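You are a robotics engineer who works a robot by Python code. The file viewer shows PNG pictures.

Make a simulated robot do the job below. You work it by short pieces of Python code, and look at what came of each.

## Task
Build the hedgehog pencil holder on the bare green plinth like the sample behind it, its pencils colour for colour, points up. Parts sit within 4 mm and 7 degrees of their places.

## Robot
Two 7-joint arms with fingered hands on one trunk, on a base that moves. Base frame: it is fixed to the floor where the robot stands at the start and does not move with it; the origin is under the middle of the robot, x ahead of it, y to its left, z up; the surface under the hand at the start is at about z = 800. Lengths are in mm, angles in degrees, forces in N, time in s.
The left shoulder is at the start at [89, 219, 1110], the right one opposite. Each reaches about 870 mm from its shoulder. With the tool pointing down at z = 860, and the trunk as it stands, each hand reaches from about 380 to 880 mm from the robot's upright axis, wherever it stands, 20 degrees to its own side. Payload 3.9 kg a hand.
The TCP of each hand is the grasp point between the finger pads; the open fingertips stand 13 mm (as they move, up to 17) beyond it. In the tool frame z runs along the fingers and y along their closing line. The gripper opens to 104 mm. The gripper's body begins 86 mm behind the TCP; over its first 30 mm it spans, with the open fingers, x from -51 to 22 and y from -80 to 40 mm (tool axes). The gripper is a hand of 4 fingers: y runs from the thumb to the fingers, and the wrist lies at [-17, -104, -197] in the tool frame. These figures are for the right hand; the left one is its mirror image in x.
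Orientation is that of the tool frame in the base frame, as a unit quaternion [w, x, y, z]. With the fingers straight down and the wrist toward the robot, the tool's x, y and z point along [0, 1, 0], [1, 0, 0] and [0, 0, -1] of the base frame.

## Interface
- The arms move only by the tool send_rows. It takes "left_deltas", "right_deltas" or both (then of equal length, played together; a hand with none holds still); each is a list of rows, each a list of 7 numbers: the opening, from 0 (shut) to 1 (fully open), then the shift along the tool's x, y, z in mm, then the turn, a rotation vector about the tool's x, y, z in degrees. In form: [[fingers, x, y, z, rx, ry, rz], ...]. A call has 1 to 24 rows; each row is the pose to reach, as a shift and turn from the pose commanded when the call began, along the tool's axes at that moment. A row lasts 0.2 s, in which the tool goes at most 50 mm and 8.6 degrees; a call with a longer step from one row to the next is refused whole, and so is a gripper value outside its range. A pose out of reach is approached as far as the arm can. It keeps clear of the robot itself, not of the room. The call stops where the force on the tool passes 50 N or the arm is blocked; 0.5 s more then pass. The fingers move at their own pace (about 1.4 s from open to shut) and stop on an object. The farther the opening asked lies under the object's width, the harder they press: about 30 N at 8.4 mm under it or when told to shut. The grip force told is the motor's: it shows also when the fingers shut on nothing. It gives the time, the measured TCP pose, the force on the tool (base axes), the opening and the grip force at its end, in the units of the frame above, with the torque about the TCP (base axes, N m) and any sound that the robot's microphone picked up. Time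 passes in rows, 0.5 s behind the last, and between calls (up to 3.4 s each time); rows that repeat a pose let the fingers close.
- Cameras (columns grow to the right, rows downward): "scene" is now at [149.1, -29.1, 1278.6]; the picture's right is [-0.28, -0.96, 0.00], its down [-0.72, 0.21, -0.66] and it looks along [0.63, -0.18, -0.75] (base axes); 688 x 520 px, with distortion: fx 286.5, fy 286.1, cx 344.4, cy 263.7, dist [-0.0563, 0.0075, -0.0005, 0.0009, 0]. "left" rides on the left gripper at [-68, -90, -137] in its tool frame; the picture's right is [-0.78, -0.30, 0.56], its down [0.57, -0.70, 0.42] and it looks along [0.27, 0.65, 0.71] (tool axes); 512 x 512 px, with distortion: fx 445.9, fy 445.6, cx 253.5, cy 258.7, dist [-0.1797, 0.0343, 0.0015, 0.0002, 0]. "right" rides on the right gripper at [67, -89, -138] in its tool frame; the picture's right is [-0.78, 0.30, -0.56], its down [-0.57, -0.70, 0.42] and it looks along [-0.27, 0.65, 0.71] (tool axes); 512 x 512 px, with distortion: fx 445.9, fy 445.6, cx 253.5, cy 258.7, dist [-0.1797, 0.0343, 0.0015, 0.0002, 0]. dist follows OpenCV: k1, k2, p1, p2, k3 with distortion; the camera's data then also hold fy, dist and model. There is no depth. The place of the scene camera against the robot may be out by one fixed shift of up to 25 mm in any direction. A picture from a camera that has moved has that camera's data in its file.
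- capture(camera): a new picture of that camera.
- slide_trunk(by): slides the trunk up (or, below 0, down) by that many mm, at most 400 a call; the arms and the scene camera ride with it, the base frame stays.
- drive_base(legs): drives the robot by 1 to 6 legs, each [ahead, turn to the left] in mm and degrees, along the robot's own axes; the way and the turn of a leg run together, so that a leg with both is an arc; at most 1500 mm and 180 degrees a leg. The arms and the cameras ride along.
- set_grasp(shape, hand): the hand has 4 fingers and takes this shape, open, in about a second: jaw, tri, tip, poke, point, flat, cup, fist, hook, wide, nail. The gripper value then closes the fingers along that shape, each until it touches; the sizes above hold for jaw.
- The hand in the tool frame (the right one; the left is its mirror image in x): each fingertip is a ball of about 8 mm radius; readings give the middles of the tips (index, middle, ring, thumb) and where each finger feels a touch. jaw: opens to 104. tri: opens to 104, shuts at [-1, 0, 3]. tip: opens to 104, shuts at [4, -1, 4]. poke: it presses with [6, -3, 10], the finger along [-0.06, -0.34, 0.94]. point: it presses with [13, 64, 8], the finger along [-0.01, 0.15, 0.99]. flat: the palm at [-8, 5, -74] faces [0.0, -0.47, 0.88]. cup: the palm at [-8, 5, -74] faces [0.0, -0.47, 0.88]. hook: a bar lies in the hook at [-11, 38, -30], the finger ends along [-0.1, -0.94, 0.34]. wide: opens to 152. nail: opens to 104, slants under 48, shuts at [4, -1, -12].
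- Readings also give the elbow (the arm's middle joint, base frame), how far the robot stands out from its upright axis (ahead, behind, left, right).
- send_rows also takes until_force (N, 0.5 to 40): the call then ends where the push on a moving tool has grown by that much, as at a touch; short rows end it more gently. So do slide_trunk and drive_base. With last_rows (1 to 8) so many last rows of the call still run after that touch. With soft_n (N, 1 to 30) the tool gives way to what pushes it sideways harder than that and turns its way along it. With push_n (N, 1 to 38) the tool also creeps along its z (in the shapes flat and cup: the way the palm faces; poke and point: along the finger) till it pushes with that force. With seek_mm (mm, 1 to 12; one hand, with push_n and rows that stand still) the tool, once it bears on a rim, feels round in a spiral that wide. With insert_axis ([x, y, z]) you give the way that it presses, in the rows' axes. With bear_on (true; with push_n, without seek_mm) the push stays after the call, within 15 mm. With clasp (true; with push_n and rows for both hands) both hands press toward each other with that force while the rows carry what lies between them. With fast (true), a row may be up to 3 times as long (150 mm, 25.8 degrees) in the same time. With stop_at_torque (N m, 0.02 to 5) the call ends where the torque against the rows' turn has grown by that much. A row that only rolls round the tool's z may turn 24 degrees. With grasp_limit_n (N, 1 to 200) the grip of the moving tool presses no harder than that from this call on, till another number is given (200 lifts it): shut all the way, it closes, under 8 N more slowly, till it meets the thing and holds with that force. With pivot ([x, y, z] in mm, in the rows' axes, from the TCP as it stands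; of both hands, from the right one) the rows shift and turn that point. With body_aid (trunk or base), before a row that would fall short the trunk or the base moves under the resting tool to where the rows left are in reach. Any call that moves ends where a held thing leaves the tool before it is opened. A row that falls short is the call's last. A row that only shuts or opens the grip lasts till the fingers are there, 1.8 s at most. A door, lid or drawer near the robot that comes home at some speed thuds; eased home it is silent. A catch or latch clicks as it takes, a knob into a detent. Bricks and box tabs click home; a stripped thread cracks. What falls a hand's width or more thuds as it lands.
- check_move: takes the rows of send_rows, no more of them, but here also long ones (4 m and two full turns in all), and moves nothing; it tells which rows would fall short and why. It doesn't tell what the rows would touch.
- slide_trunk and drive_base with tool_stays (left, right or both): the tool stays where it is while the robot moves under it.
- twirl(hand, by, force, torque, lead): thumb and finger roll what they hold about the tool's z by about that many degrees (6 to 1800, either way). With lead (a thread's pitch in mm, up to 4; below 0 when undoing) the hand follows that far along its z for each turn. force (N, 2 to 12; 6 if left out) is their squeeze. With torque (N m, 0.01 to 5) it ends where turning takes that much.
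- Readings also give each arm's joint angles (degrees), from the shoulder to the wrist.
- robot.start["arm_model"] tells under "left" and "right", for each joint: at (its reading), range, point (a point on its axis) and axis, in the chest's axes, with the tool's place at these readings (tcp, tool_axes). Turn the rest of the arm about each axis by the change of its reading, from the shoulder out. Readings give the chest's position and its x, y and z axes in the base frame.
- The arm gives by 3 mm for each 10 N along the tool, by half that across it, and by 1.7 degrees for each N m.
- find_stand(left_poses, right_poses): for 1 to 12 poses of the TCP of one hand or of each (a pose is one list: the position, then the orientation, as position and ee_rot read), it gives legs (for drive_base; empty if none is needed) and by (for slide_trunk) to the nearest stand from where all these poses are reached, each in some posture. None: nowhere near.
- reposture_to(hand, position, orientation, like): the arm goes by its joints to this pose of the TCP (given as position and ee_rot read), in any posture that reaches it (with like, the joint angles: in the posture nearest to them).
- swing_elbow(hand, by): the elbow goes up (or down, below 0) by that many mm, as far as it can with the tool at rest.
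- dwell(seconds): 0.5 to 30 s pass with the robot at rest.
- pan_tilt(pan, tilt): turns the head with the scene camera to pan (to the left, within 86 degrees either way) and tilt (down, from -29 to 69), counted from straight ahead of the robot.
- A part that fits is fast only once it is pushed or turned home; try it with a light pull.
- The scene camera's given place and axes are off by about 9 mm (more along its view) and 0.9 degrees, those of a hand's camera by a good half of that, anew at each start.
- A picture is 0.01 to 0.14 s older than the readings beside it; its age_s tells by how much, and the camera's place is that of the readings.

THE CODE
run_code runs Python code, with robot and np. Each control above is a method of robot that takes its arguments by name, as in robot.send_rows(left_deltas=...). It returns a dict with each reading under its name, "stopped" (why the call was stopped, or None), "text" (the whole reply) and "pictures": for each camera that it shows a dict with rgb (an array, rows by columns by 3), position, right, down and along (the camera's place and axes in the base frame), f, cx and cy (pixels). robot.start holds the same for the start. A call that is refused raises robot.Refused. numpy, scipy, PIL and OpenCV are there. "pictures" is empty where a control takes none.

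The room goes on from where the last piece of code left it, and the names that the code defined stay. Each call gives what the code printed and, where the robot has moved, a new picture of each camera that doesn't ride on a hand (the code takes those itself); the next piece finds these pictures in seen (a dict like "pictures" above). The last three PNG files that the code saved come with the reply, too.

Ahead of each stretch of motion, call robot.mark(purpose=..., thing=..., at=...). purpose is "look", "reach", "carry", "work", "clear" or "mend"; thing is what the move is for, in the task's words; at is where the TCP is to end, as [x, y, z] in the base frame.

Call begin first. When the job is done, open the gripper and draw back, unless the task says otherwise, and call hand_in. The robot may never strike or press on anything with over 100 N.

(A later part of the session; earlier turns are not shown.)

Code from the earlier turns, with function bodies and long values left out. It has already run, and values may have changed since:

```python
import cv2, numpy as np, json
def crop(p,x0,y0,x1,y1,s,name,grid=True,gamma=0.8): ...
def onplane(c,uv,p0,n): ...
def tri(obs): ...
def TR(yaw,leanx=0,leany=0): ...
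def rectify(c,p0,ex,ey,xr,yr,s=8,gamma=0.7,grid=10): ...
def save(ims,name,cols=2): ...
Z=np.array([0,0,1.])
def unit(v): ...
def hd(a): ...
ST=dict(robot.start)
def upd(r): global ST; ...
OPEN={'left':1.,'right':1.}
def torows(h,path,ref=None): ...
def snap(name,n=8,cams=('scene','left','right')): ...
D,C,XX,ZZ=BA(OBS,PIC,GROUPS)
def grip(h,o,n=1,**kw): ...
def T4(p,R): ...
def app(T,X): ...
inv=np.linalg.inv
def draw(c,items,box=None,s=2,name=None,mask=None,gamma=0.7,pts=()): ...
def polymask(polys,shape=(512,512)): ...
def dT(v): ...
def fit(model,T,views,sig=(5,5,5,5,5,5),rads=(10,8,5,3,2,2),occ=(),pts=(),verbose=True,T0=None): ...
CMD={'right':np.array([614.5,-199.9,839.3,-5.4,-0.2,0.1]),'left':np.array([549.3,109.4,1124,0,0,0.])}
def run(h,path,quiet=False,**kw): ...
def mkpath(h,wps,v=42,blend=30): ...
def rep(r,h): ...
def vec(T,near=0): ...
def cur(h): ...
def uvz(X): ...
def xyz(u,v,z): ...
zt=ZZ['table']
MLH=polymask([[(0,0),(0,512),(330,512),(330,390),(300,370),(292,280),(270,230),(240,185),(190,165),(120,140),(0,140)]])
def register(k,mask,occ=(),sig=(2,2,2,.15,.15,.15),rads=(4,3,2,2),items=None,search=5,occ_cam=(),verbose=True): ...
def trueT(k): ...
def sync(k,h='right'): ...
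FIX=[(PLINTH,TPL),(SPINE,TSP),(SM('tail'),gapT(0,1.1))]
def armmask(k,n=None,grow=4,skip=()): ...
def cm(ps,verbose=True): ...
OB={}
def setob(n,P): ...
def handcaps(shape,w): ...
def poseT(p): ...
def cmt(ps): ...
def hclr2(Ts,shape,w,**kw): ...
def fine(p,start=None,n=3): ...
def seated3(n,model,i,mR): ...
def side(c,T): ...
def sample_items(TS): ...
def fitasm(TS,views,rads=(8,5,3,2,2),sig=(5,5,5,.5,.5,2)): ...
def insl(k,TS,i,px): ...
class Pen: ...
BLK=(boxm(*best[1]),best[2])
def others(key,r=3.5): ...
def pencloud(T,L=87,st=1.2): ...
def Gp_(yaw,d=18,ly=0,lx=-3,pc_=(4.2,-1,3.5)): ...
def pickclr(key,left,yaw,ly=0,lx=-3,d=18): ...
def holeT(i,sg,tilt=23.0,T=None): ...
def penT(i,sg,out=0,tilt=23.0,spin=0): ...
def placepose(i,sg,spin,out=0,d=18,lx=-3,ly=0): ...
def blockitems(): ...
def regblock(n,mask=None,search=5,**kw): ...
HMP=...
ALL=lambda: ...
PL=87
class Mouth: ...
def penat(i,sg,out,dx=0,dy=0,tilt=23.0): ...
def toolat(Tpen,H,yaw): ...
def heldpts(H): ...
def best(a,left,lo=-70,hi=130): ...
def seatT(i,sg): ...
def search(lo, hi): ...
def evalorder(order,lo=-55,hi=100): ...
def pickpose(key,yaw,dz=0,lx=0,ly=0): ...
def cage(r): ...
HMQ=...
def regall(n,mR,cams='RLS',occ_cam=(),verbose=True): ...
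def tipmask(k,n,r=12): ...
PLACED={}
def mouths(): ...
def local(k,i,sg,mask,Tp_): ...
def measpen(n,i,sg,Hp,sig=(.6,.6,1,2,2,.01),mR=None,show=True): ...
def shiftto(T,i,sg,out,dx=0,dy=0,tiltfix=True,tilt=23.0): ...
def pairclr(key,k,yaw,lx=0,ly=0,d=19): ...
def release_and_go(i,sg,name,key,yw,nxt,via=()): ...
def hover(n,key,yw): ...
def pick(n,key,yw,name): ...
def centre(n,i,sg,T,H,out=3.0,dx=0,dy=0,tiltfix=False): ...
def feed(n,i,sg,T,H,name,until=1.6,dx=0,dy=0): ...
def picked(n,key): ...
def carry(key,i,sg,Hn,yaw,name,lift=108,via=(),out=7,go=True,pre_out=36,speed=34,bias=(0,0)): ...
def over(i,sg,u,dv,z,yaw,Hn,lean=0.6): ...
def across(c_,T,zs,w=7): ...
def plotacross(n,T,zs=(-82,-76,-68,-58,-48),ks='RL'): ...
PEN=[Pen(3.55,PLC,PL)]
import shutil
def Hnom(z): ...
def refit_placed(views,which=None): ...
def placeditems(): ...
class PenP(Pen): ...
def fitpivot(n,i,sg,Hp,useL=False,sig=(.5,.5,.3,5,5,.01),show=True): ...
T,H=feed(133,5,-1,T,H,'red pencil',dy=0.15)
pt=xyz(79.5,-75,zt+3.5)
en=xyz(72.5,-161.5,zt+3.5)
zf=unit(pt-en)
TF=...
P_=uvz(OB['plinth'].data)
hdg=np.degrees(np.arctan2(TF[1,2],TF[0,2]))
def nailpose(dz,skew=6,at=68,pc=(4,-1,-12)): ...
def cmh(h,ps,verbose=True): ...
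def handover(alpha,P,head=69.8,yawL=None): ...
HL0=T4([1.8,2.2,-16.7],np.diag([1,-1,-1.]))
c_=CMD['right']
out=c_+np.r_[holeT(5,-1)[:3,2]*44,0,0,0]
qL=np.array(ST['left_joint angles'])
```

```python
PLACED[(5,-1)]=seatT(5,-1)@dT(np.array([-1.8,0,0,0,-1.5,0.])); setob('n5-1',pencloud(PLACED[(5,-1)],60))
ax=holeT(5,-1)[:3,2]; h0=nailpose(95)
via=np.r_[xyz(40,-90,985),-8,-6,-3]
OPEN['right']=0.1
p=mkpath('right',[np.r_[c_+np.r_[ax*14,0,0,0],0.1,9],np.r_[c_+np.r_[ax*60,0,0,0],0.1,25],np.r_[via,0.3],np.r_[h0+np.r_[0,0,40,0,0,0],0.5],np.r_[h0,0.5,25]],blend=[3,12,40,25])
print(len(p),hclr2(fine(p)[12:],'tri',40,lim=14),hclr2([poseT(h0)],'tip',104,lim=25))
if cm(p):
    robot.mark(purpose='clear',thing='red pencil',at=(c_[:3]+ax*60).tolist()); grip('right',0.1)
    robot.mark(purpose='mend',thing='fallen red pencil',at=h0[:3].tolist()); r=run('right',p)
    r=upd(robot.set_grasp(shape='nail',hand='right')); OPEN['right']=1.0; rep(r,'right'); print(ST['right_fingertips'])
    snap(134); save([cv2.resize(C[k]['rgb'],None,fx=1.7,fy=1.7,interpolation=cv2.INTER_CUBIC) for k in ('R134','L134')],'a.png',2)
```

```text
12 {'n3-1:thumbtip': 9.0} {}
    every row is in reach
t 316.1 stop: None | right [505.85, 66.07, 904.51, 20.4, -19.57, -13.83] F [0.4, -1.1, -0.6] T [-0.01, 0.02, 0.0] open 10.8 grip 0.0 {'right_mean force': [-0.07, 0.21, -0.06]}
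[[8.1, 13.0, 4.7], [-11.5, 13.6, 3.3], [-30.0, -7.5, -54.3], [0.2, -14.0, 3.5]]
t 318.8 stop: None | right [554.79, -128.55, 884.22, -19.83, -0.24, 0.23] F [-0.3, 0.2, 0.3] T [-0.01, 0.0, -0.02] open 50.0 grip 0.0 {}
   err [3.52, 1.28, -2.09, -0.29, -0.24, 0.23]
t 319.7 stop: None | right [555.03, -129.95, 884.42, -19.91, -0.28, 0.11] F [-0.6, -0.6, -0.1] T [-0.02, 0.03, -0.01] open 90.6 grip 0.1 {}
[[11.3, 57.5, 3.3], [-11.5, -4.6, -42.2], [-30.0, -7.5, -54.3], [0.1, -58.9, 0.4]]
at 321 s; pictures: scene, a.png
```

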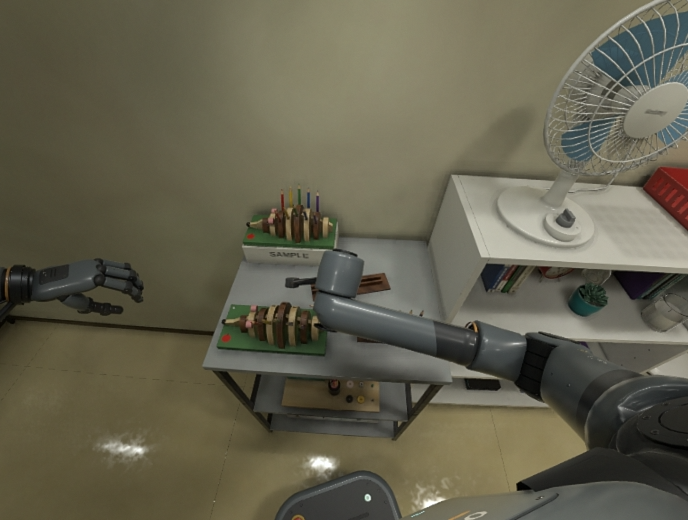

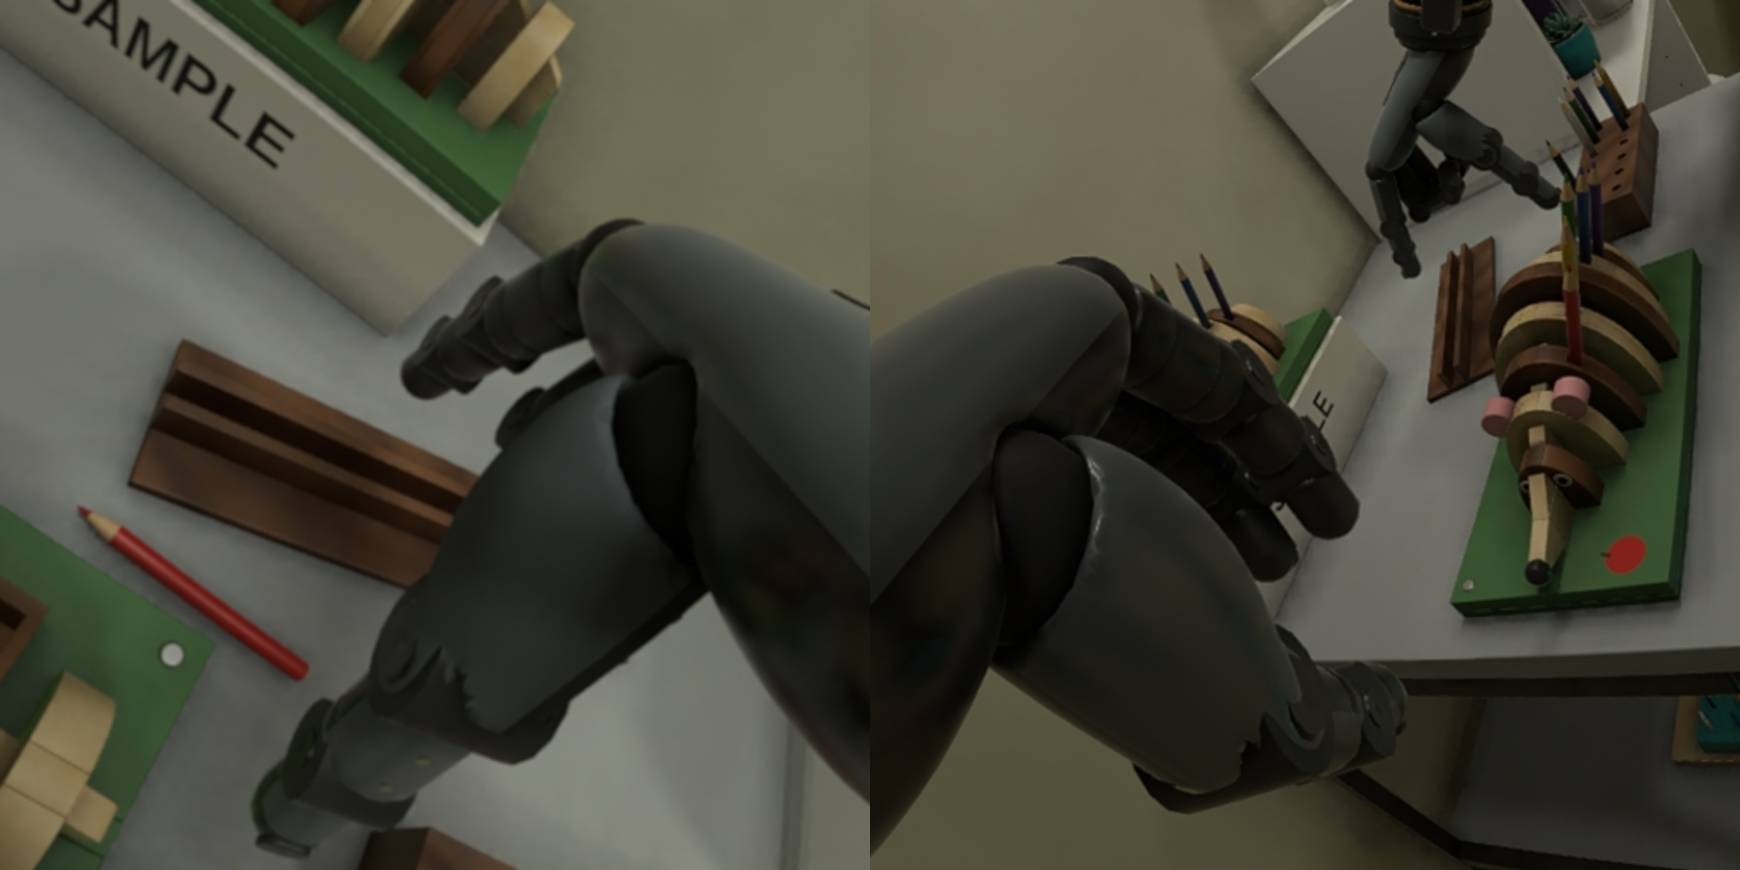

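```python
mO=polymask([[(232,215),(285,160),(335,140),(365,122),(420,135),(512,160),(512,512),(140,512),(145,460),(165,415),(210,395),(225,350),(250,330),(262,290),(290,250),(300,222),(250,242)]])
register('R134',mO,items=FIX+[BLK],search=4,sig=(3,3,3,.2,.2,.2))
TF=fit(PEN,TF,[(C['R134'],mO)],sig=(2,.1,2,.1,2,.01),rads=(4,3,2,2),occ=FIX)
print(uvz(TF[:3,3]).round(1),uvz(app(TF,[0,0,-PL])).round(1)); hdg=np.degrees(np.arctan2(TF[1,2],TF[0,2]))
sync('R134'); h1=nailpose(74,at=70)
r=run('right',mkpath('right',[np.r_[h1,0.165,5]])); print(ST['right_fingertips'])
snap(135)
save([crop(C['R135']['rgb'],120,200,380,460,3,'tmp0.jpg',gamma=0.55),crop(C['L135']['rgb'],280,60,410,190,7,'tmp0.jpg',gamma=0.55)],'a.png',2)
```

```text
reg R134 [2.58, 0.7, -3.34, 0.01, -0.02, -0.04] n 193 med 0.15
fit [580.24, -65.13, 803.32, 155.61, 89.99, 0.0] n [128] med px 0.35 sd [0.18, 0.1, 0.21, 0.1, 0.2, 0.01]
[ 78.6 -74.2 803.3] [  72.3 -161.   803.3]
sync [1.47, -0.9, 1.62, -0.34, -0.25, 0.1]
t 324.8 stop: None | right [552.56, -131.81, 862.57, -18.36, 0.35, 0.0] F [0.4, 0.3, -0.2] T [-0.02, 0.02, -0.01] open 34.1 grip 0.1 {}
   err [1.65, 1.3, -2.74, 0.04, 0.35, 0.0]
[[9.3, 21.6, -12.0], [-11.4, -3.1, -46.3], [-30.0, -7.5, -54.3], [-0.6, -21.9, -13.2]]
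at 325 s; pictures: scene, a.png
```

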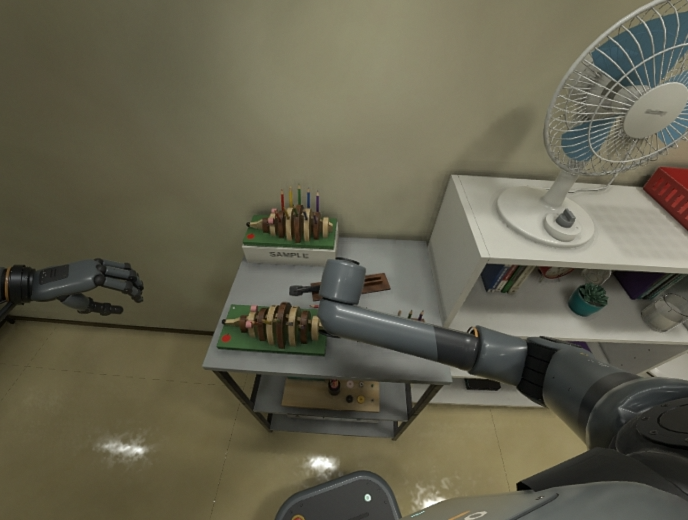

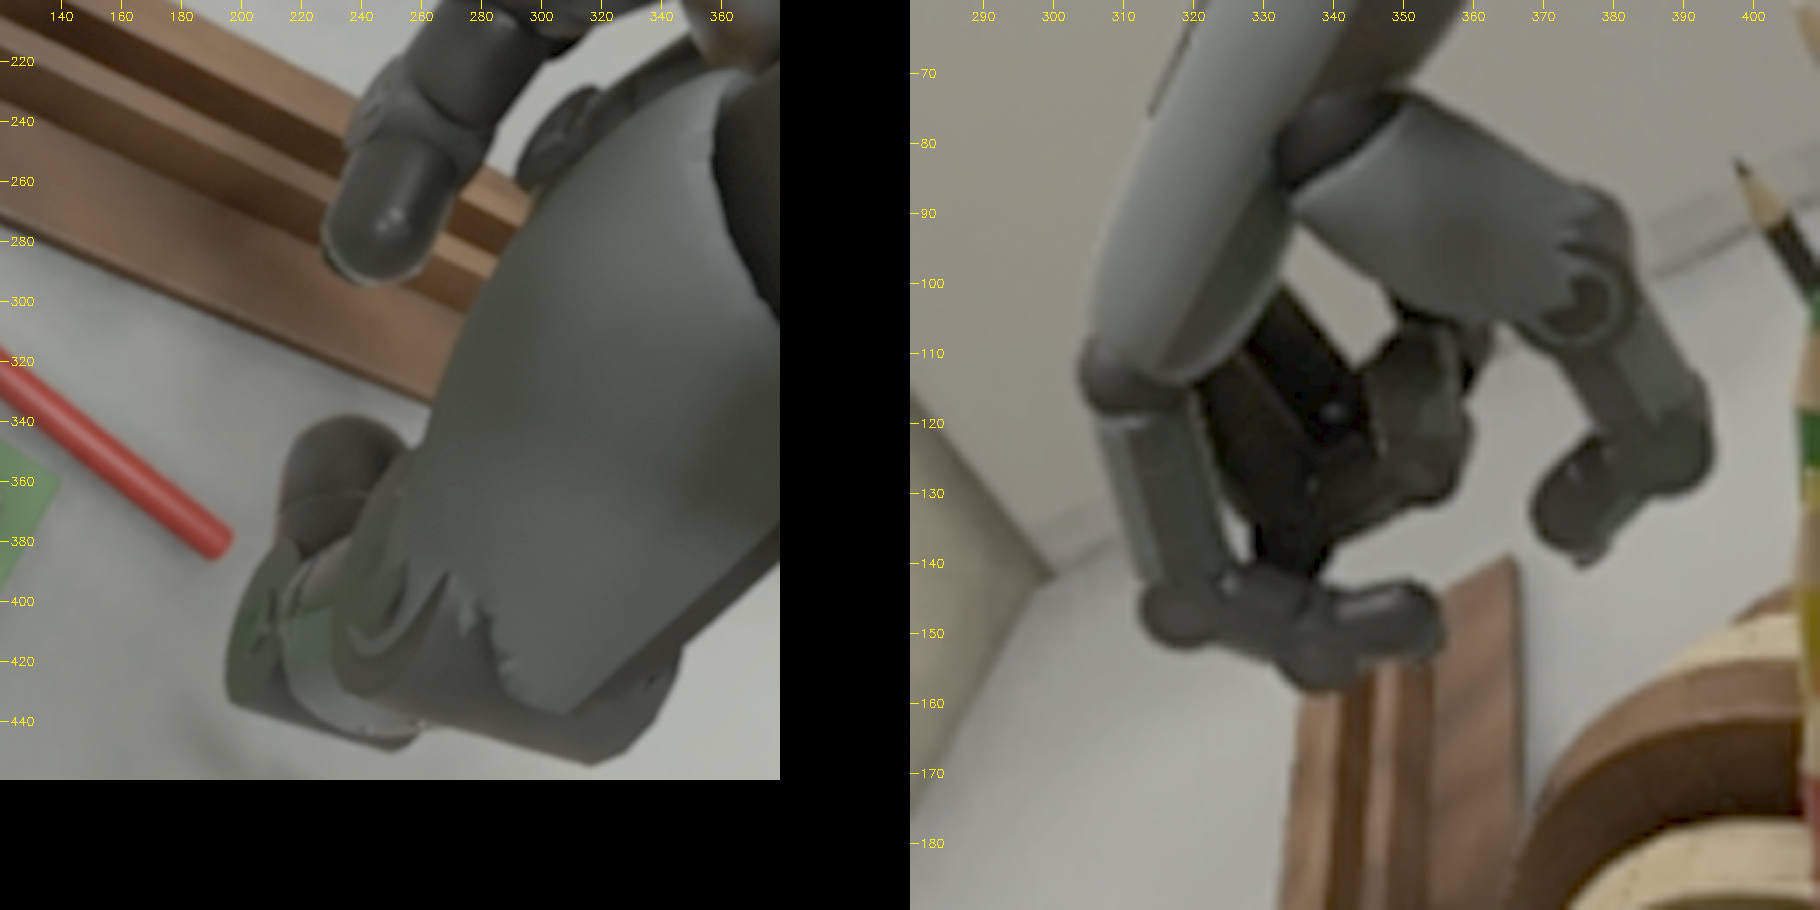

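```python
mN=polymask([[(222,280),(232,235),(255,205),(290,170),(335,140),(365,122),(420,135),(512,160),(512,512),(400,512),(330,465),(250,458),(190,440),(192,405),(208,378),(210,345),(235,332),(258,340),(275,290),(245,300)]])
register('R135',mN,items=FIX+[BLK],search=4,sig=(3,3,3,.2,.2,.2))
register('L135',armmask('L135',grow=1)|MLH,items=FIX,search=2,occ=placeditems())
Tt=trueT('R135'); print(vec(Tt,-18).round(1),CMD['right'].round(1))
save([rectify(C['L135'],app(Tt,[x,0,0]),Tt[:3,1],-Tt[:3,2],(-75,75),(-15,85),s=6,gamma=0.55) for x in (9,0)],'a.png',2)
S_=uvz(OB['stand'].data); 
for v in (-120,-135,-150,-165): 
    k=abs(S_[:,1]-v)<2; print(v,'plate from u',S_[k][:,0].min().round(1),'rib from u',S_[k&(S_[:,2]>808)][:,0].min().round(1),'top',S_[k][:,2].max().round(1))
```

```text
reg R135 [2.08, 1.37, -1.96, 0.06, 0.02, -0.11] n 241 med 0.18
reg L135 [-0.37, -0.02, -1.86, 0.13, 0.07, 0.0] n 1029 med 0.22
[ 550.8 -132.9  865.   -18.3    0.3   -0.1] [ 551.  -133.   865.3  -18.4    0.     0. ]
-120 plate from u 105.0 rib from u 126.0 top 819.8
-135 plate from u 108.7 rib from u 129.7 top 819.8
-150 plate from u 112.4 rib from u 133.4 top 819.8
-165 plate from u 116.1 rib from u 137.1 top 819.8
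at 325 s; pictures: a.png
```

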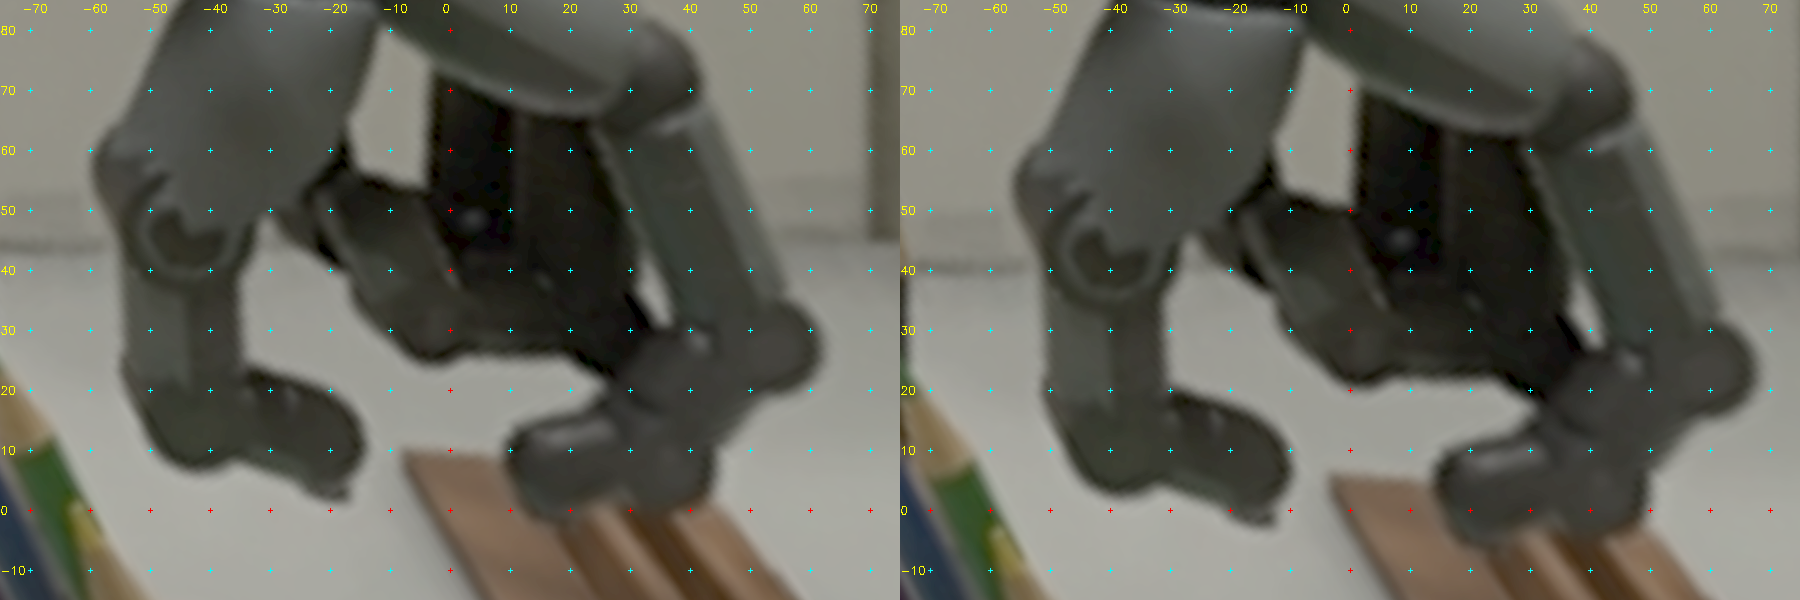

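```python
r=robot.capture(camera='right'); print({k:v for k,v in r.items() if k not in('pictures','text')})
r=robot.check_move(right_deltas=[[0.165,0,0,0,0,0,0]]); print({k:v for k,v in r.items() if 'finger' in k or 'open' in k or k=='t'})
snap(136,cams=('right','left')); 
C['R136']=dict(C['R135'],rgb=C['R136']['rgb']); C['L136']=dict(C['L135'],rgb=C['L136']['rgb']); C['R136'].pop('f32',None); C['L136'].pop('f32',None)
save([crop(C['R136']['rgb'],180,200,340,460,4,'tmp0.jpg',gamma=0.55),crop(C['L136']['rgb'],300,85,400,175,11,'tmp0.jpg',gamma=0.55)],'a.png',2)
```

```text
{'stopped': None, 'taken': ''}
{'right fingertips at the last pose, as now bent (base frame)': [[570.0, -128.0, 874.0], [546.0, -141.0, 908.0], [536.0, -158.0, 917.0], [534.0, -126.0, 876.0]]}
at 325 s; pictures: scene
```

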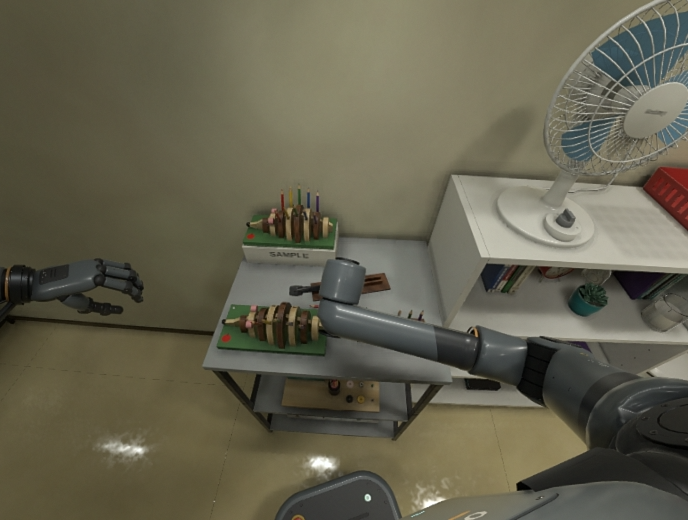

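```python
pts={'idx':(9,17.5,-11.5),'th':(0,-17.5,-13.3)}
save([draw(C['R136'],[],(180,200,340,460),4,None,None,0.55,pts=[app(Tt,p) for p in pts.values()]),draw(C['L136'],[],(300,85,400,175),9,None,None,0.55,pts=[app(Tt,p) for p in pts.values()])],'a.png',2)
```

```text
at 325 s; pictures: a.png
```

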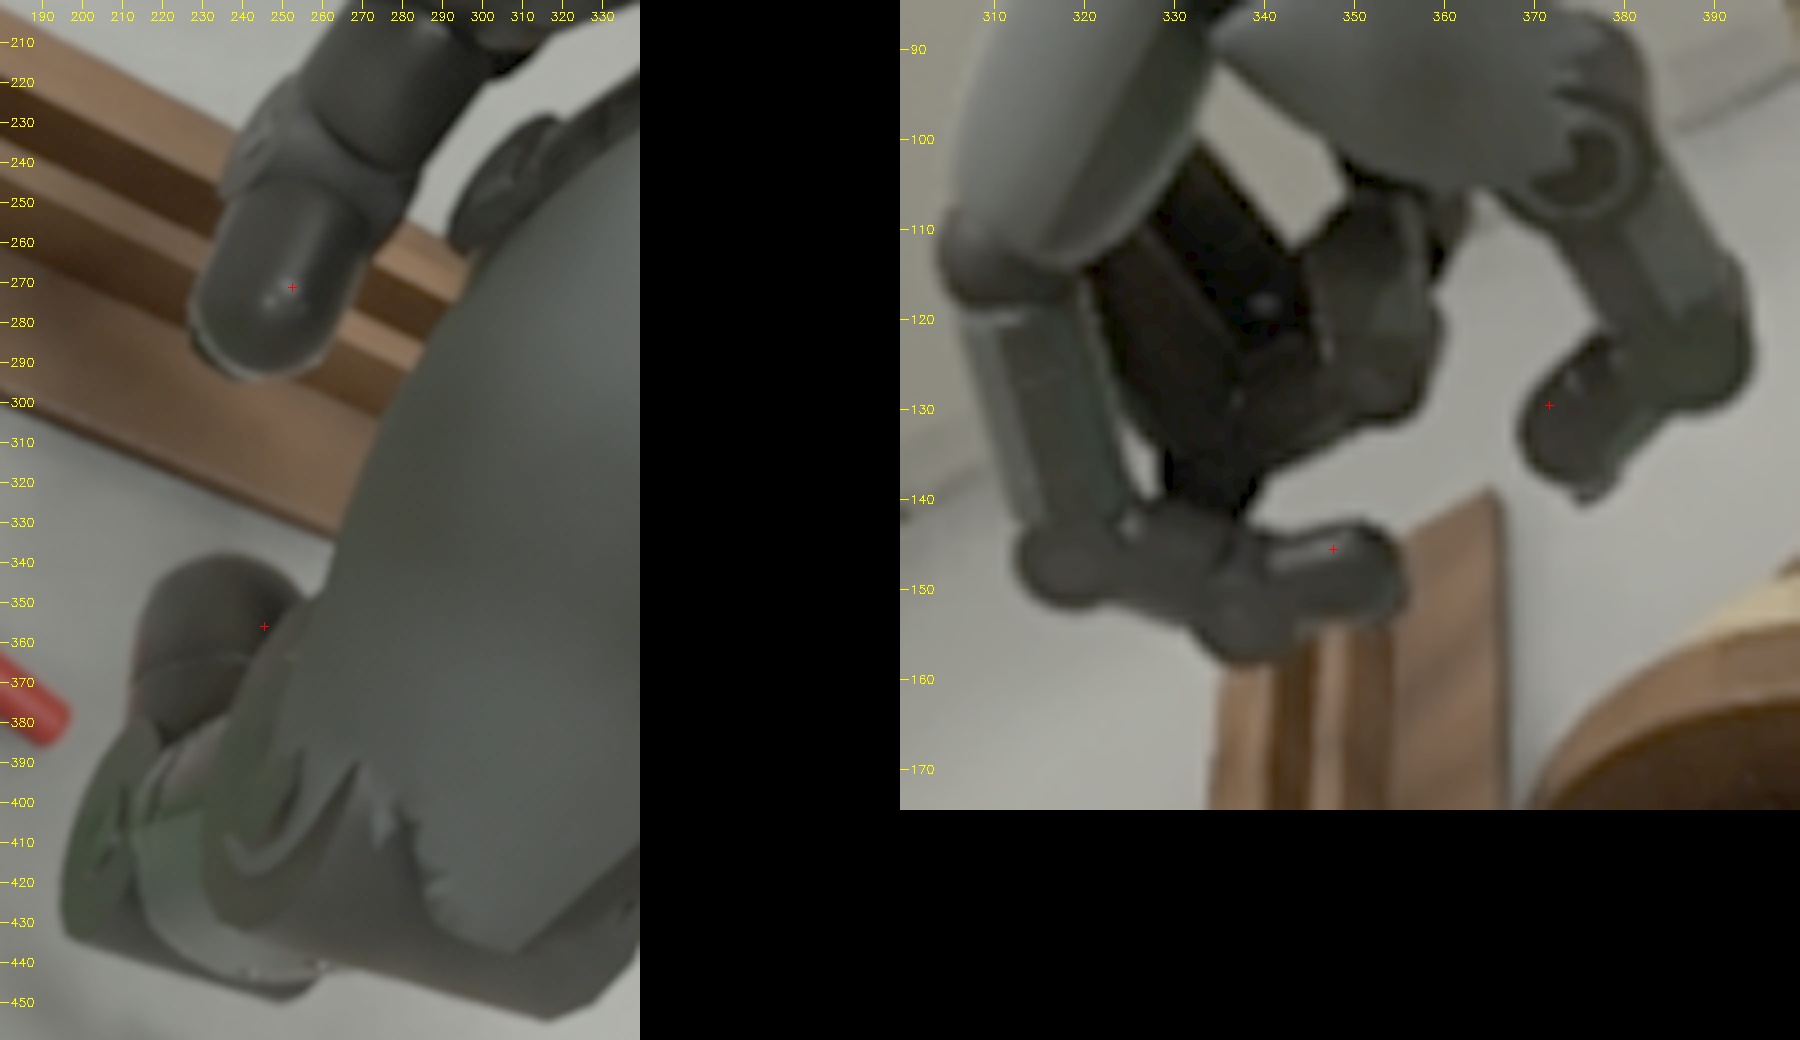

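```python
Ti=inv(Tt)
for nm,a,b in (('idx ball',(247,274),(349.3,148)),('thumb ball',(236,360),(375,132)),('idx DIP cap',(243,236),(338,153)),('thumb IP cap',(206,408),(388,124))):
    X,res=tri([(C['R136'],np.array(a,float)),(C['L136'],np.array(b,float))]); print(nm,app(Ti,X).round(1),res)
for nm,b,x in (('PIP cap',(318,147),20),('thumb nail',(375.5,140.5),2),('idx bottom',(350,153.8),10),('DIP bottom',(338,158.3),19),('thumb IP bottom',(388,130.2),10)):
    print(nm,app(Ti,onplane(C['L136'],np.array(b,float),app(Tt,[x,0,0]),Tt[:3,0])).round(1))
```

```text
idx ball [ 9.4 17.6 -7.8] [array([-0.2,  0.4]), array([-0.1, -0. ])]
thumb ball [  1.  -19.2  -9.1] [array([-0.5,  1.7]), array([-0.5,  0.1])]
idx DIP cap [ 19.1  29.1 -12.4] [array([ 0.2, -0.3]), array([0.1, 0. ])]
thumb IP cap [  6.9 -42.  -13.9] [array([-0.2,  0.8]), array([-0.2,  0.1])]
PIP cap [ 20.   46.7 -32.2]
thumb nail [  2.  -14.4   1.3]
idx bottom [10.  21.2 -0.2]
DIP bottom [19.  33.9 -5.7]
thumb IP bottom [ 10.  -39.2  -7.9]
at 325 s; pictures: none, as the robot has not moved
```

```python
_hc=handcaps
def handcaps(shape,w):
    if shape!='nail': return _hc(shape,w)
    P,R,N=_hc('tip',w); k=~np.isin(N,('idx','idxtip','thumb','thumbtip')); P,R,N=list(P[k]),list(R[k]),list(N[k]); d=(w-18)/2
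    cp=[('idx',(12,30,-77),(11,46.7+d*.5,-32),10),('idx',(11,46.7+d*.5,-32),(10.5,29+d*.9,-12.6),8.5),('idxtip',(10.5,29+d*.9,-12.6),(9.4,17.6+d,-7.8),7.3),
        ('thumb',(3,-28,-90),(-1,-41-d*.6,-47),15),('thumb',(-1,-41-d*.6,-47),(-1,-42-d*.9,-15),10.5),('thumbtip',(-1.5,-42-d*.9,-14),(1,-19-d,-9),8.5)]
    for n,a,b,r in cp:
        a,b=np.array(a,float),np.array(b,float)
        for s in np.linspace(0,1,max(2,int(np.linalg.norm(b-a)/3))): P.append(a+s*(b-a));R.append(r);N.append(n)
    return np.array(P),np.array(R),np.array(N)
def nailpose(dz,yaw=-29,at=72,pc=(5,-0.8,-2.5)):
    R=TR(yaw,0,0); return vec(T4(app(TF,[0,0,-at])+[0,0,dz]-R@np.array(pc),R),0)
for y in (-22,-26,-30,-34):
    for at in (70,73): print(y,at,hclr2([poseT(nailpose(z,y,at)) for z in (0,8,16,30)],'nail',17,lim=14,skip=('fallen',)))
```

```text
-22 70 {'plinth:thumbtip': 9.0, 'plinth:thumb': 8.2, 'stand:idxtip': 4.4, 'stand:idx': 3.2, 'table:idxtip': 1.5, 'table:thumbtip': 1.5, 'table:thumb': 5.5, 'table:idx': 5.1}
-22 73 {'plinth:thumbtip': 12.0, 'plinth:thumb': 11.2, 'stand:idxtip': 5.0, 'stand:idx': 3.8, 'table:idxtip': 1.5, 'table:thumbtip': 1.5, 'table:thumb': 5.5, 'table:idx': 5.1}
-26 70 {'plinth:thumbtip': 7.7, 'plinth:thumb': 5.3, 'stand:idxtip': 4.6, 'stand:idx': 3.4, 'table:idxtip': 1.5, 'table:thumbtip': 1.5, 'table:thumb': 5.5, 'table:idx': 5.1}
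-26 73 {'plinth:thumbtip': 10.7, 'plinth:thumb': 8.3, 'stand:idxtip': 5.2, 'stand:idx': 4.0, 'table:idxtip': 1.5, 'table:thumbtip': 1.5, 'table:thumb': 5.5, 'table:idx': 5.1}
-30 70 {'plinth:thumbtip': 4.9, 'plinth:thumb': 2.5, 'stand:idxtip': 4.9, 'stand:idx': 3.7, 'table:idxtip': 1.5, 'table:thumbtip': 1.5, 'table:thumb': 5.5, 'table:idx': 5.1}
-30 73 {'plinth:thumbtip': 7.9, 'plinth:thumb': 5.4, 'stand:idxtip': 5.5, 'stand:idx': 4.3, 'table:idxtip': 1.5, 'table:thumbtip': 1.5, 'table:thumb': 5.5, 'table:idx': 5.1}
-34 70 {'plinth:thumbtip': 2.1, 'plinth:thumb': -0.4, 'stand:idxtip': 5.2, 'stand:idx': 4.0, 'table:idxtip': 1.5, 'table:thumbtip': 1.5, 'table:thumb': 5.5, 'table:idx': 5.1}
-34 73 {'plinth:thumbtip': 5.0, 'plinth:thumb': 2.6, 'stand:idxtip': 5.8, 'stand:idx': 4.6, 'table:idxtip': 1.5, 'table:thumbtip': 1.5, 'table:thumb': 5.5, 'table:idx': 5.1}
at 325 s; pictures: none, as the robot has not moved
```

```python
sync('R135'); NY=-28
g=nailpose(4.5,NY,72)
p=mkpath('right',[np.r_[nailpose(28,NY,72),0.165,20],np.r_[g,0.165,7]],blend=5)
print(len(p),hclr2(fine(p),'nail',17,lim=8))
robot.mark(purpose='mend',thing='fallen red pencil',at=g[:3].tolist())
if cm(p): r=run('right',p,until_force=3); print(ST['right_fingertips'])
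snap(137,cams=('right',)); register('R137',mN,items=FIX+[BLK,(PEN,TF)],search=4,sig=(3,3,3,.2,.2,.2))
Tt=trueT('R137'); print(vec(Tt,-28).round(1),CMD['right'].round(1),'pencil in tool',app(inv(Tt)@TF,[[0,0,0],[0,0,-72],[0,0,-PL]]).round(1))
draw(C['R137'],FIX+[(PEN,TF)],(20,140,380,500),3,'a.png',mN,0.6);
```

```text
sync [-0.25, 0.11, -0.31, 0.14, 0.3, -0.05]
6 {'plinth:thumb': 6.7, 'stand:idx': 7.7, 'table:idxtip': 6.0, 'table:thumbtip': 6.0}
    every row is in reach
t 328.4 stop: None | right [549.53, -133.6, 802.48, -27.87, 0.14, 0.01] F [0.9, 0.4, 0.3] T [0.0, -0.03, 0.02] open 18.7 grip 0.1 {}
   err [0.67, 1.89, -2.83, 0.13, 0.14, 0.01]
[[9.5, 16.2, -11.5], [-10.6, -3.9, -46.2], [-30.0, -7.5, -54.3], [-0.4, -16.8, -13.1]]
reg R137 [2.58, 0.4, -1.77, 0.09, 0.18, -0.03] n 316 med 0.41
[ 548.4 -135.3  805.4  -27.9   -0.    -0.1] [ 548.9 -135.5  805.3  -28.     0.     0. ] pencil in tool [[76.9 -4.6  2. ]
 [ 5.  -0.2  2.1]
 [-9.9  0.7  2.1]]
at 328 s; pictures: scene, a.png
```

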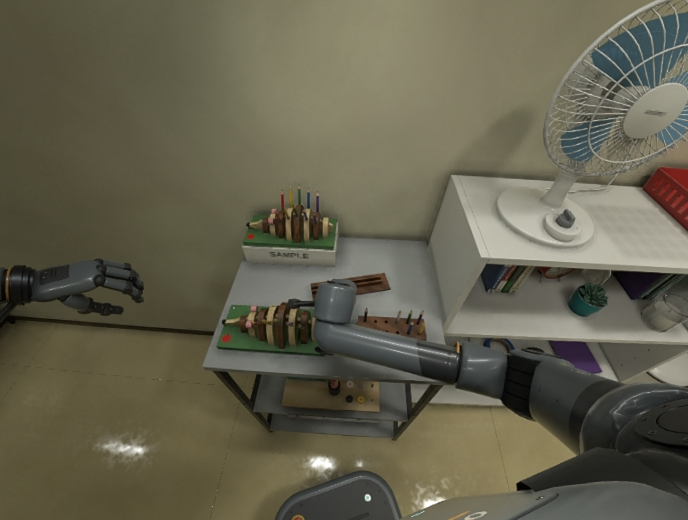

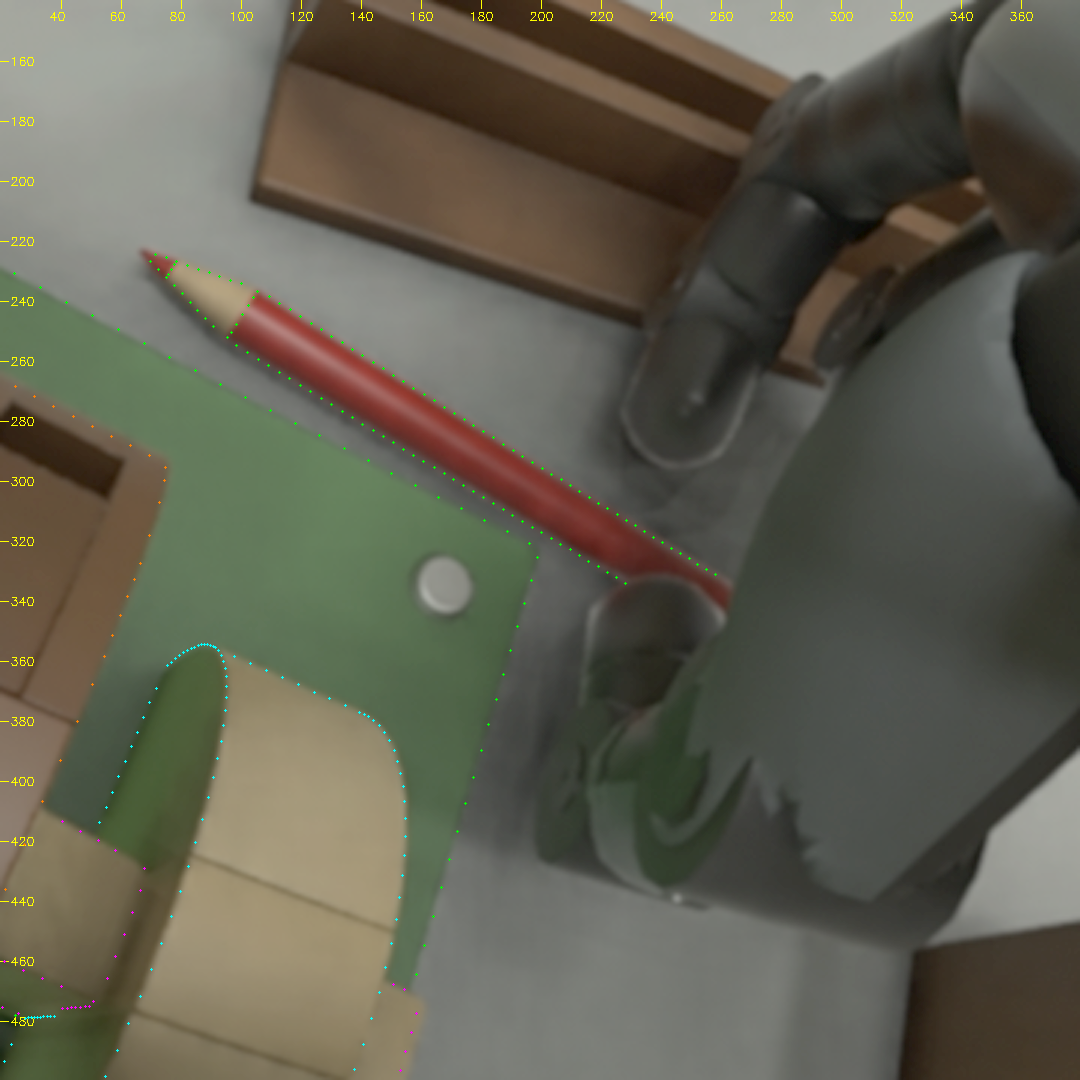

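```python
robot.mark(purpose='mend',thing='fallen red pencil',at=nailpose(0,NY,72)[:3].tolist())
r=upd(robot.send_rows(right_deltas=[[0.165,0,0,0,0,0,0]]*4,push_n=3,grasp_limit_n=5)); rep(r,'right'); print(ST['right_fingertips'])
print(r['text'][:600])
```

```text
t 329.6 stop: None | right [549.67, -134.16, 797.3, -27.83, 0.06, 0.01] F [-0.7, 0.6, 1.2] T [0.0, -0.01, -0.04] open 19.0 grip 0.0 {'right_mean force': [0.1, -0.21, 0.09]}
[[9.5, 16.2, -11.5], [-10.6, -3.9, -46.2], [-30.0, -7.5, -54.3], [-0.4, -16.8, -13.1]]
t: 329.6
left_position: [565.1, 291.0, 990.4]
left_ee_rot: [0.187, 0.975, 0.115, 0.023]
left_wrist_force: [0.4, 0.4, -0.2]
left_mean force: [0.13, 0.14, 0.3]
left_wrist_torque: [0.02, -0.05, -0.03]
left_opening: 32.4
left_gripper_force: 0.1
left_shape: jaw
left_fingertips: [[-9.5, 23.6, 3.7], [10.8, 24.3, 4.1], [32.8, 23.9, -0.1], [0.1, -25.3, 3.0]]
left_joint angles: [20.4, 46.9, -0.1, 86.8, 102.3, -84.8, -66.3]
left_elbow: [194.8, 426.2, 1102.6]
right_position: [550.2, -133.6, 796.7]
right_ee_rot: [-0.001, 0.856, 0.516, 0.0]
right_wrist_force: [-0.7, 0.6, 1.2]
right_mean force: [0.1, -0.21,
at 330 s; pictures: scene
```

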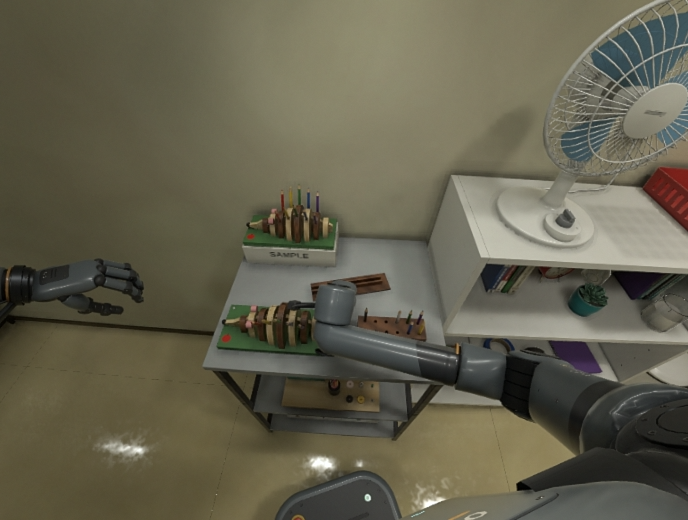

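```python
r=upd(robot.send_rows(right_deltas=[[0.165,0,0,0,0,0,0]]*3,push_n=3)); rep(r,'right'); print(ST['right_fingertips'])
if r['right_wrist_force'][2]>1.5 or r.get('right_touch'):
    r=upd(robot.send_rows(right_deltas=[[0.0,0,0,0,0,0,0]]*3,push_n=3,grasp_limit_n=5)); rep(r,'right'); print(ST['right_fingertips']); OPEN['right']=0.0
CMD['right']=cur('right')
snap(138,cams=('right',)); register('R138',mN,items=FIX+[BLK],search=4,sig=(3,3,3,.2,.2,.2))
Tt=trueT('R138'); print(vec(Tt,-28).round(1),CMD['right'].round(1))
draw(C['R138'],FIX+[(PEN,TF)],(20,140,380,500),3,'a.png',mN,0.6);
```

```text
t 330.6 stop: None | right [549.17, -133.63, 794.66, -27.87, -0.08, 0.07] F [-1.7, 0.3, 2.7] T [0.02, -0.04, -0.02] open 17.3 grip 0.1 {'right_mean force': [-0.99, -0.16, 1.55], 'right_touch': [[9.7, 15.0, -4.0], None, None, [5.9, -12.1, -3.7]]}
[[8.8, 15.4, -12.3], [-10.6, -3.9, -46.2], [-30.0, -7.5, -54.3], [-0.4, -16.8, -13.1]]
t 331.6 stop: None | right [550.93, -133.85, 796.11, -27.88, 0.07, 0.07] F [-1.2, -0.8, 2.1] T [0.01, 0.05, -0.02] open 2.8 grip 4.8 {'right_mean force': [0.08, -0.52, 2.35], 'right_touch': [[7.0, 0.2, -8.5], None, None, [3.0, -5.7, -7.8]]}
[[7.9, 6.0, -12.5], [-10.8, -4.2, -46.7], [-29.9, -6.7, -54.6], [0.1, -12.5, -14.2]]
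reg R138 [2.35, 1.84, -2.29, 0.07, 0.17, -0.02] n 199 med 0.32
[ 548.2 -135.3  798.7  -27.9   -0.1   -0. ] [ 550.9 -133.9  796.1  -27.9    0.1    0.1]
at 332 s; pictures: scene, a.png
```

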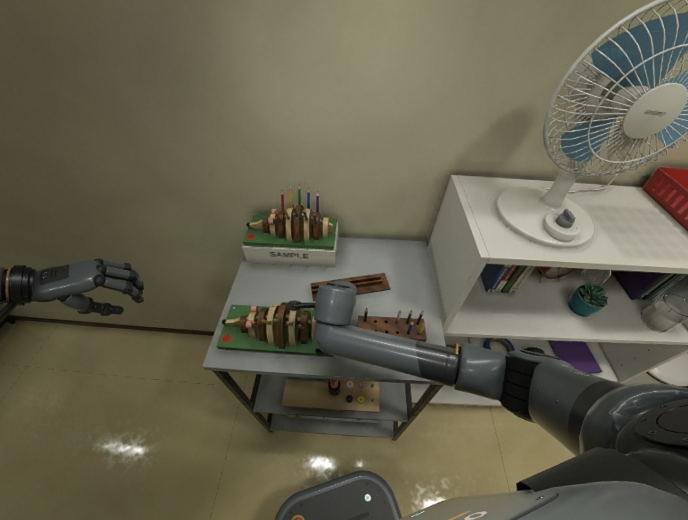

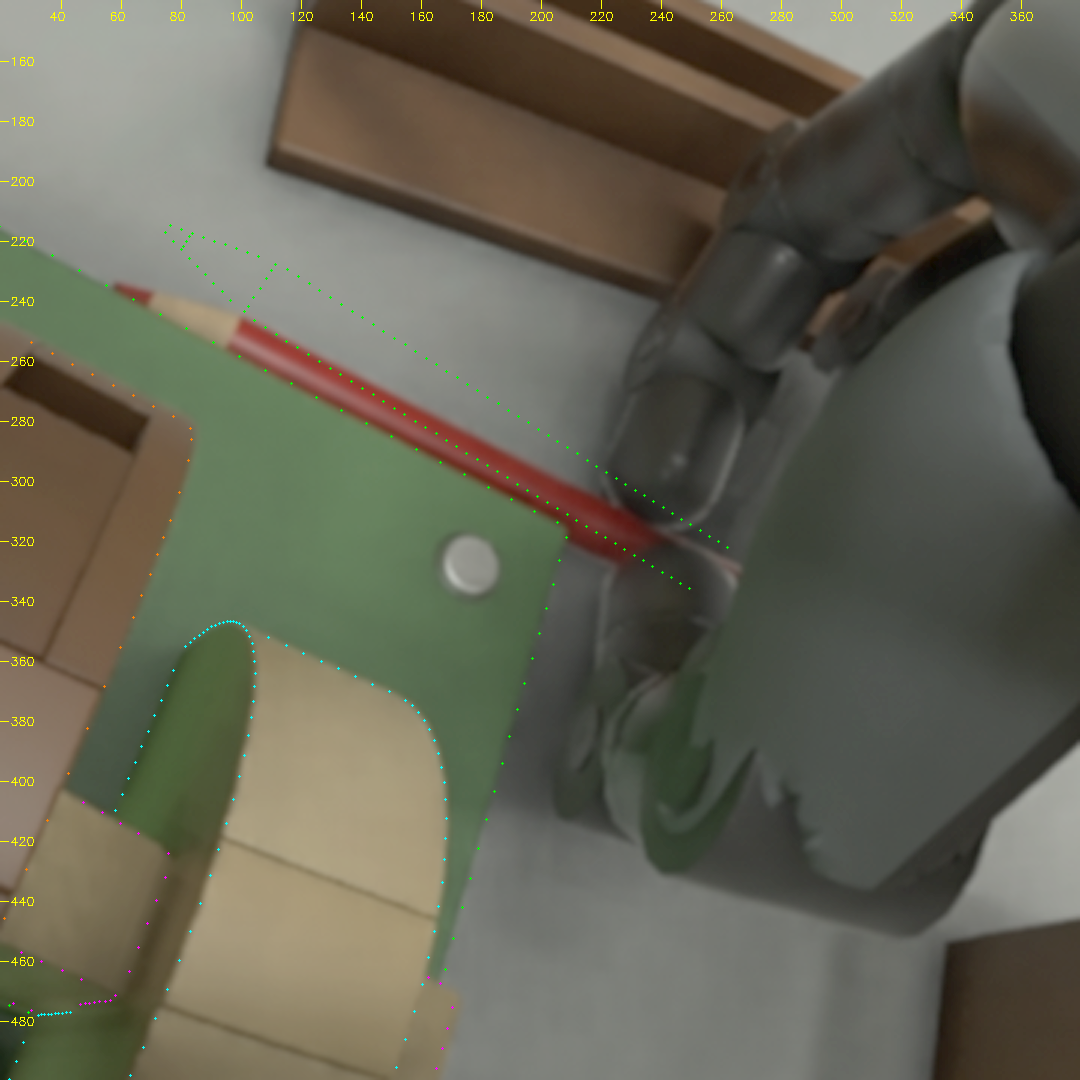

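```python
sync('R138'); c_=CMD['right'].copy()
robot.mark(purpose='mend',thing='fallen red pencil',at=(c_[:3]+[0,0,22]).tolist())
r=run('right',[np.r_[c_+np.r_[0,0,z,0,0,0],0] for z in (6,14,22)]); print(ST['right_fingertips'])
mN2=polymask([[(218,295),(228,250),(255,205),(290,170),(335,140),(365,122),(420,135),(512,160),(512,512),(400,512),(330,460),(240,436),(200,418),(204,385),(216,360),(216,338),(232,322)]])
snap(139); register('R139',mN2,items=FIX+[BLK],search=4,sig=(3,3,3,.2,.2,.2))
Tt=trueT('R139'); print(vec(Tt,-28).round(1),CMD['right'].round(1))
draw(C['R139'],FIX,(20,140,380,500),3,'a.png',mN2,0.6);
```

```text
sync [-2.73, -1.44, 2.56, -0.02, -0.14, -0.12]
t 332.8 stop: None | right [550.22, -134.13, 817.37, -27.85, 0.13, -0.05] F [-0.4, 0.5, -0.3] T [-0.01, 0.01, 0.03] open 1.9 grip 4.5 {'right_touch': [[4.1, 0.3, -7.9], None, None, [2.5, -5.0, -9.9]]}
   err [2.02, 1.17, -3.3, 0.04, 0.2, -0.0]
[[7.9, 6.0, -12.5], [-11.8, -3.4, -56.1], [-29.9, -5.8, -61.9], [0.8, -10.8, -14.1]]
reg R139 [2.53, 1.17, -1.84, 0.11, 0.12, 0.01] n 221 med 0.24
[ 548.4 -135.7  819.9  -27.8   -0.    -0.1] [ 548.2 -135.3  820.7  -27.9   -0.1   -0. ]
at 333 s; pictures: scene, a.png
```

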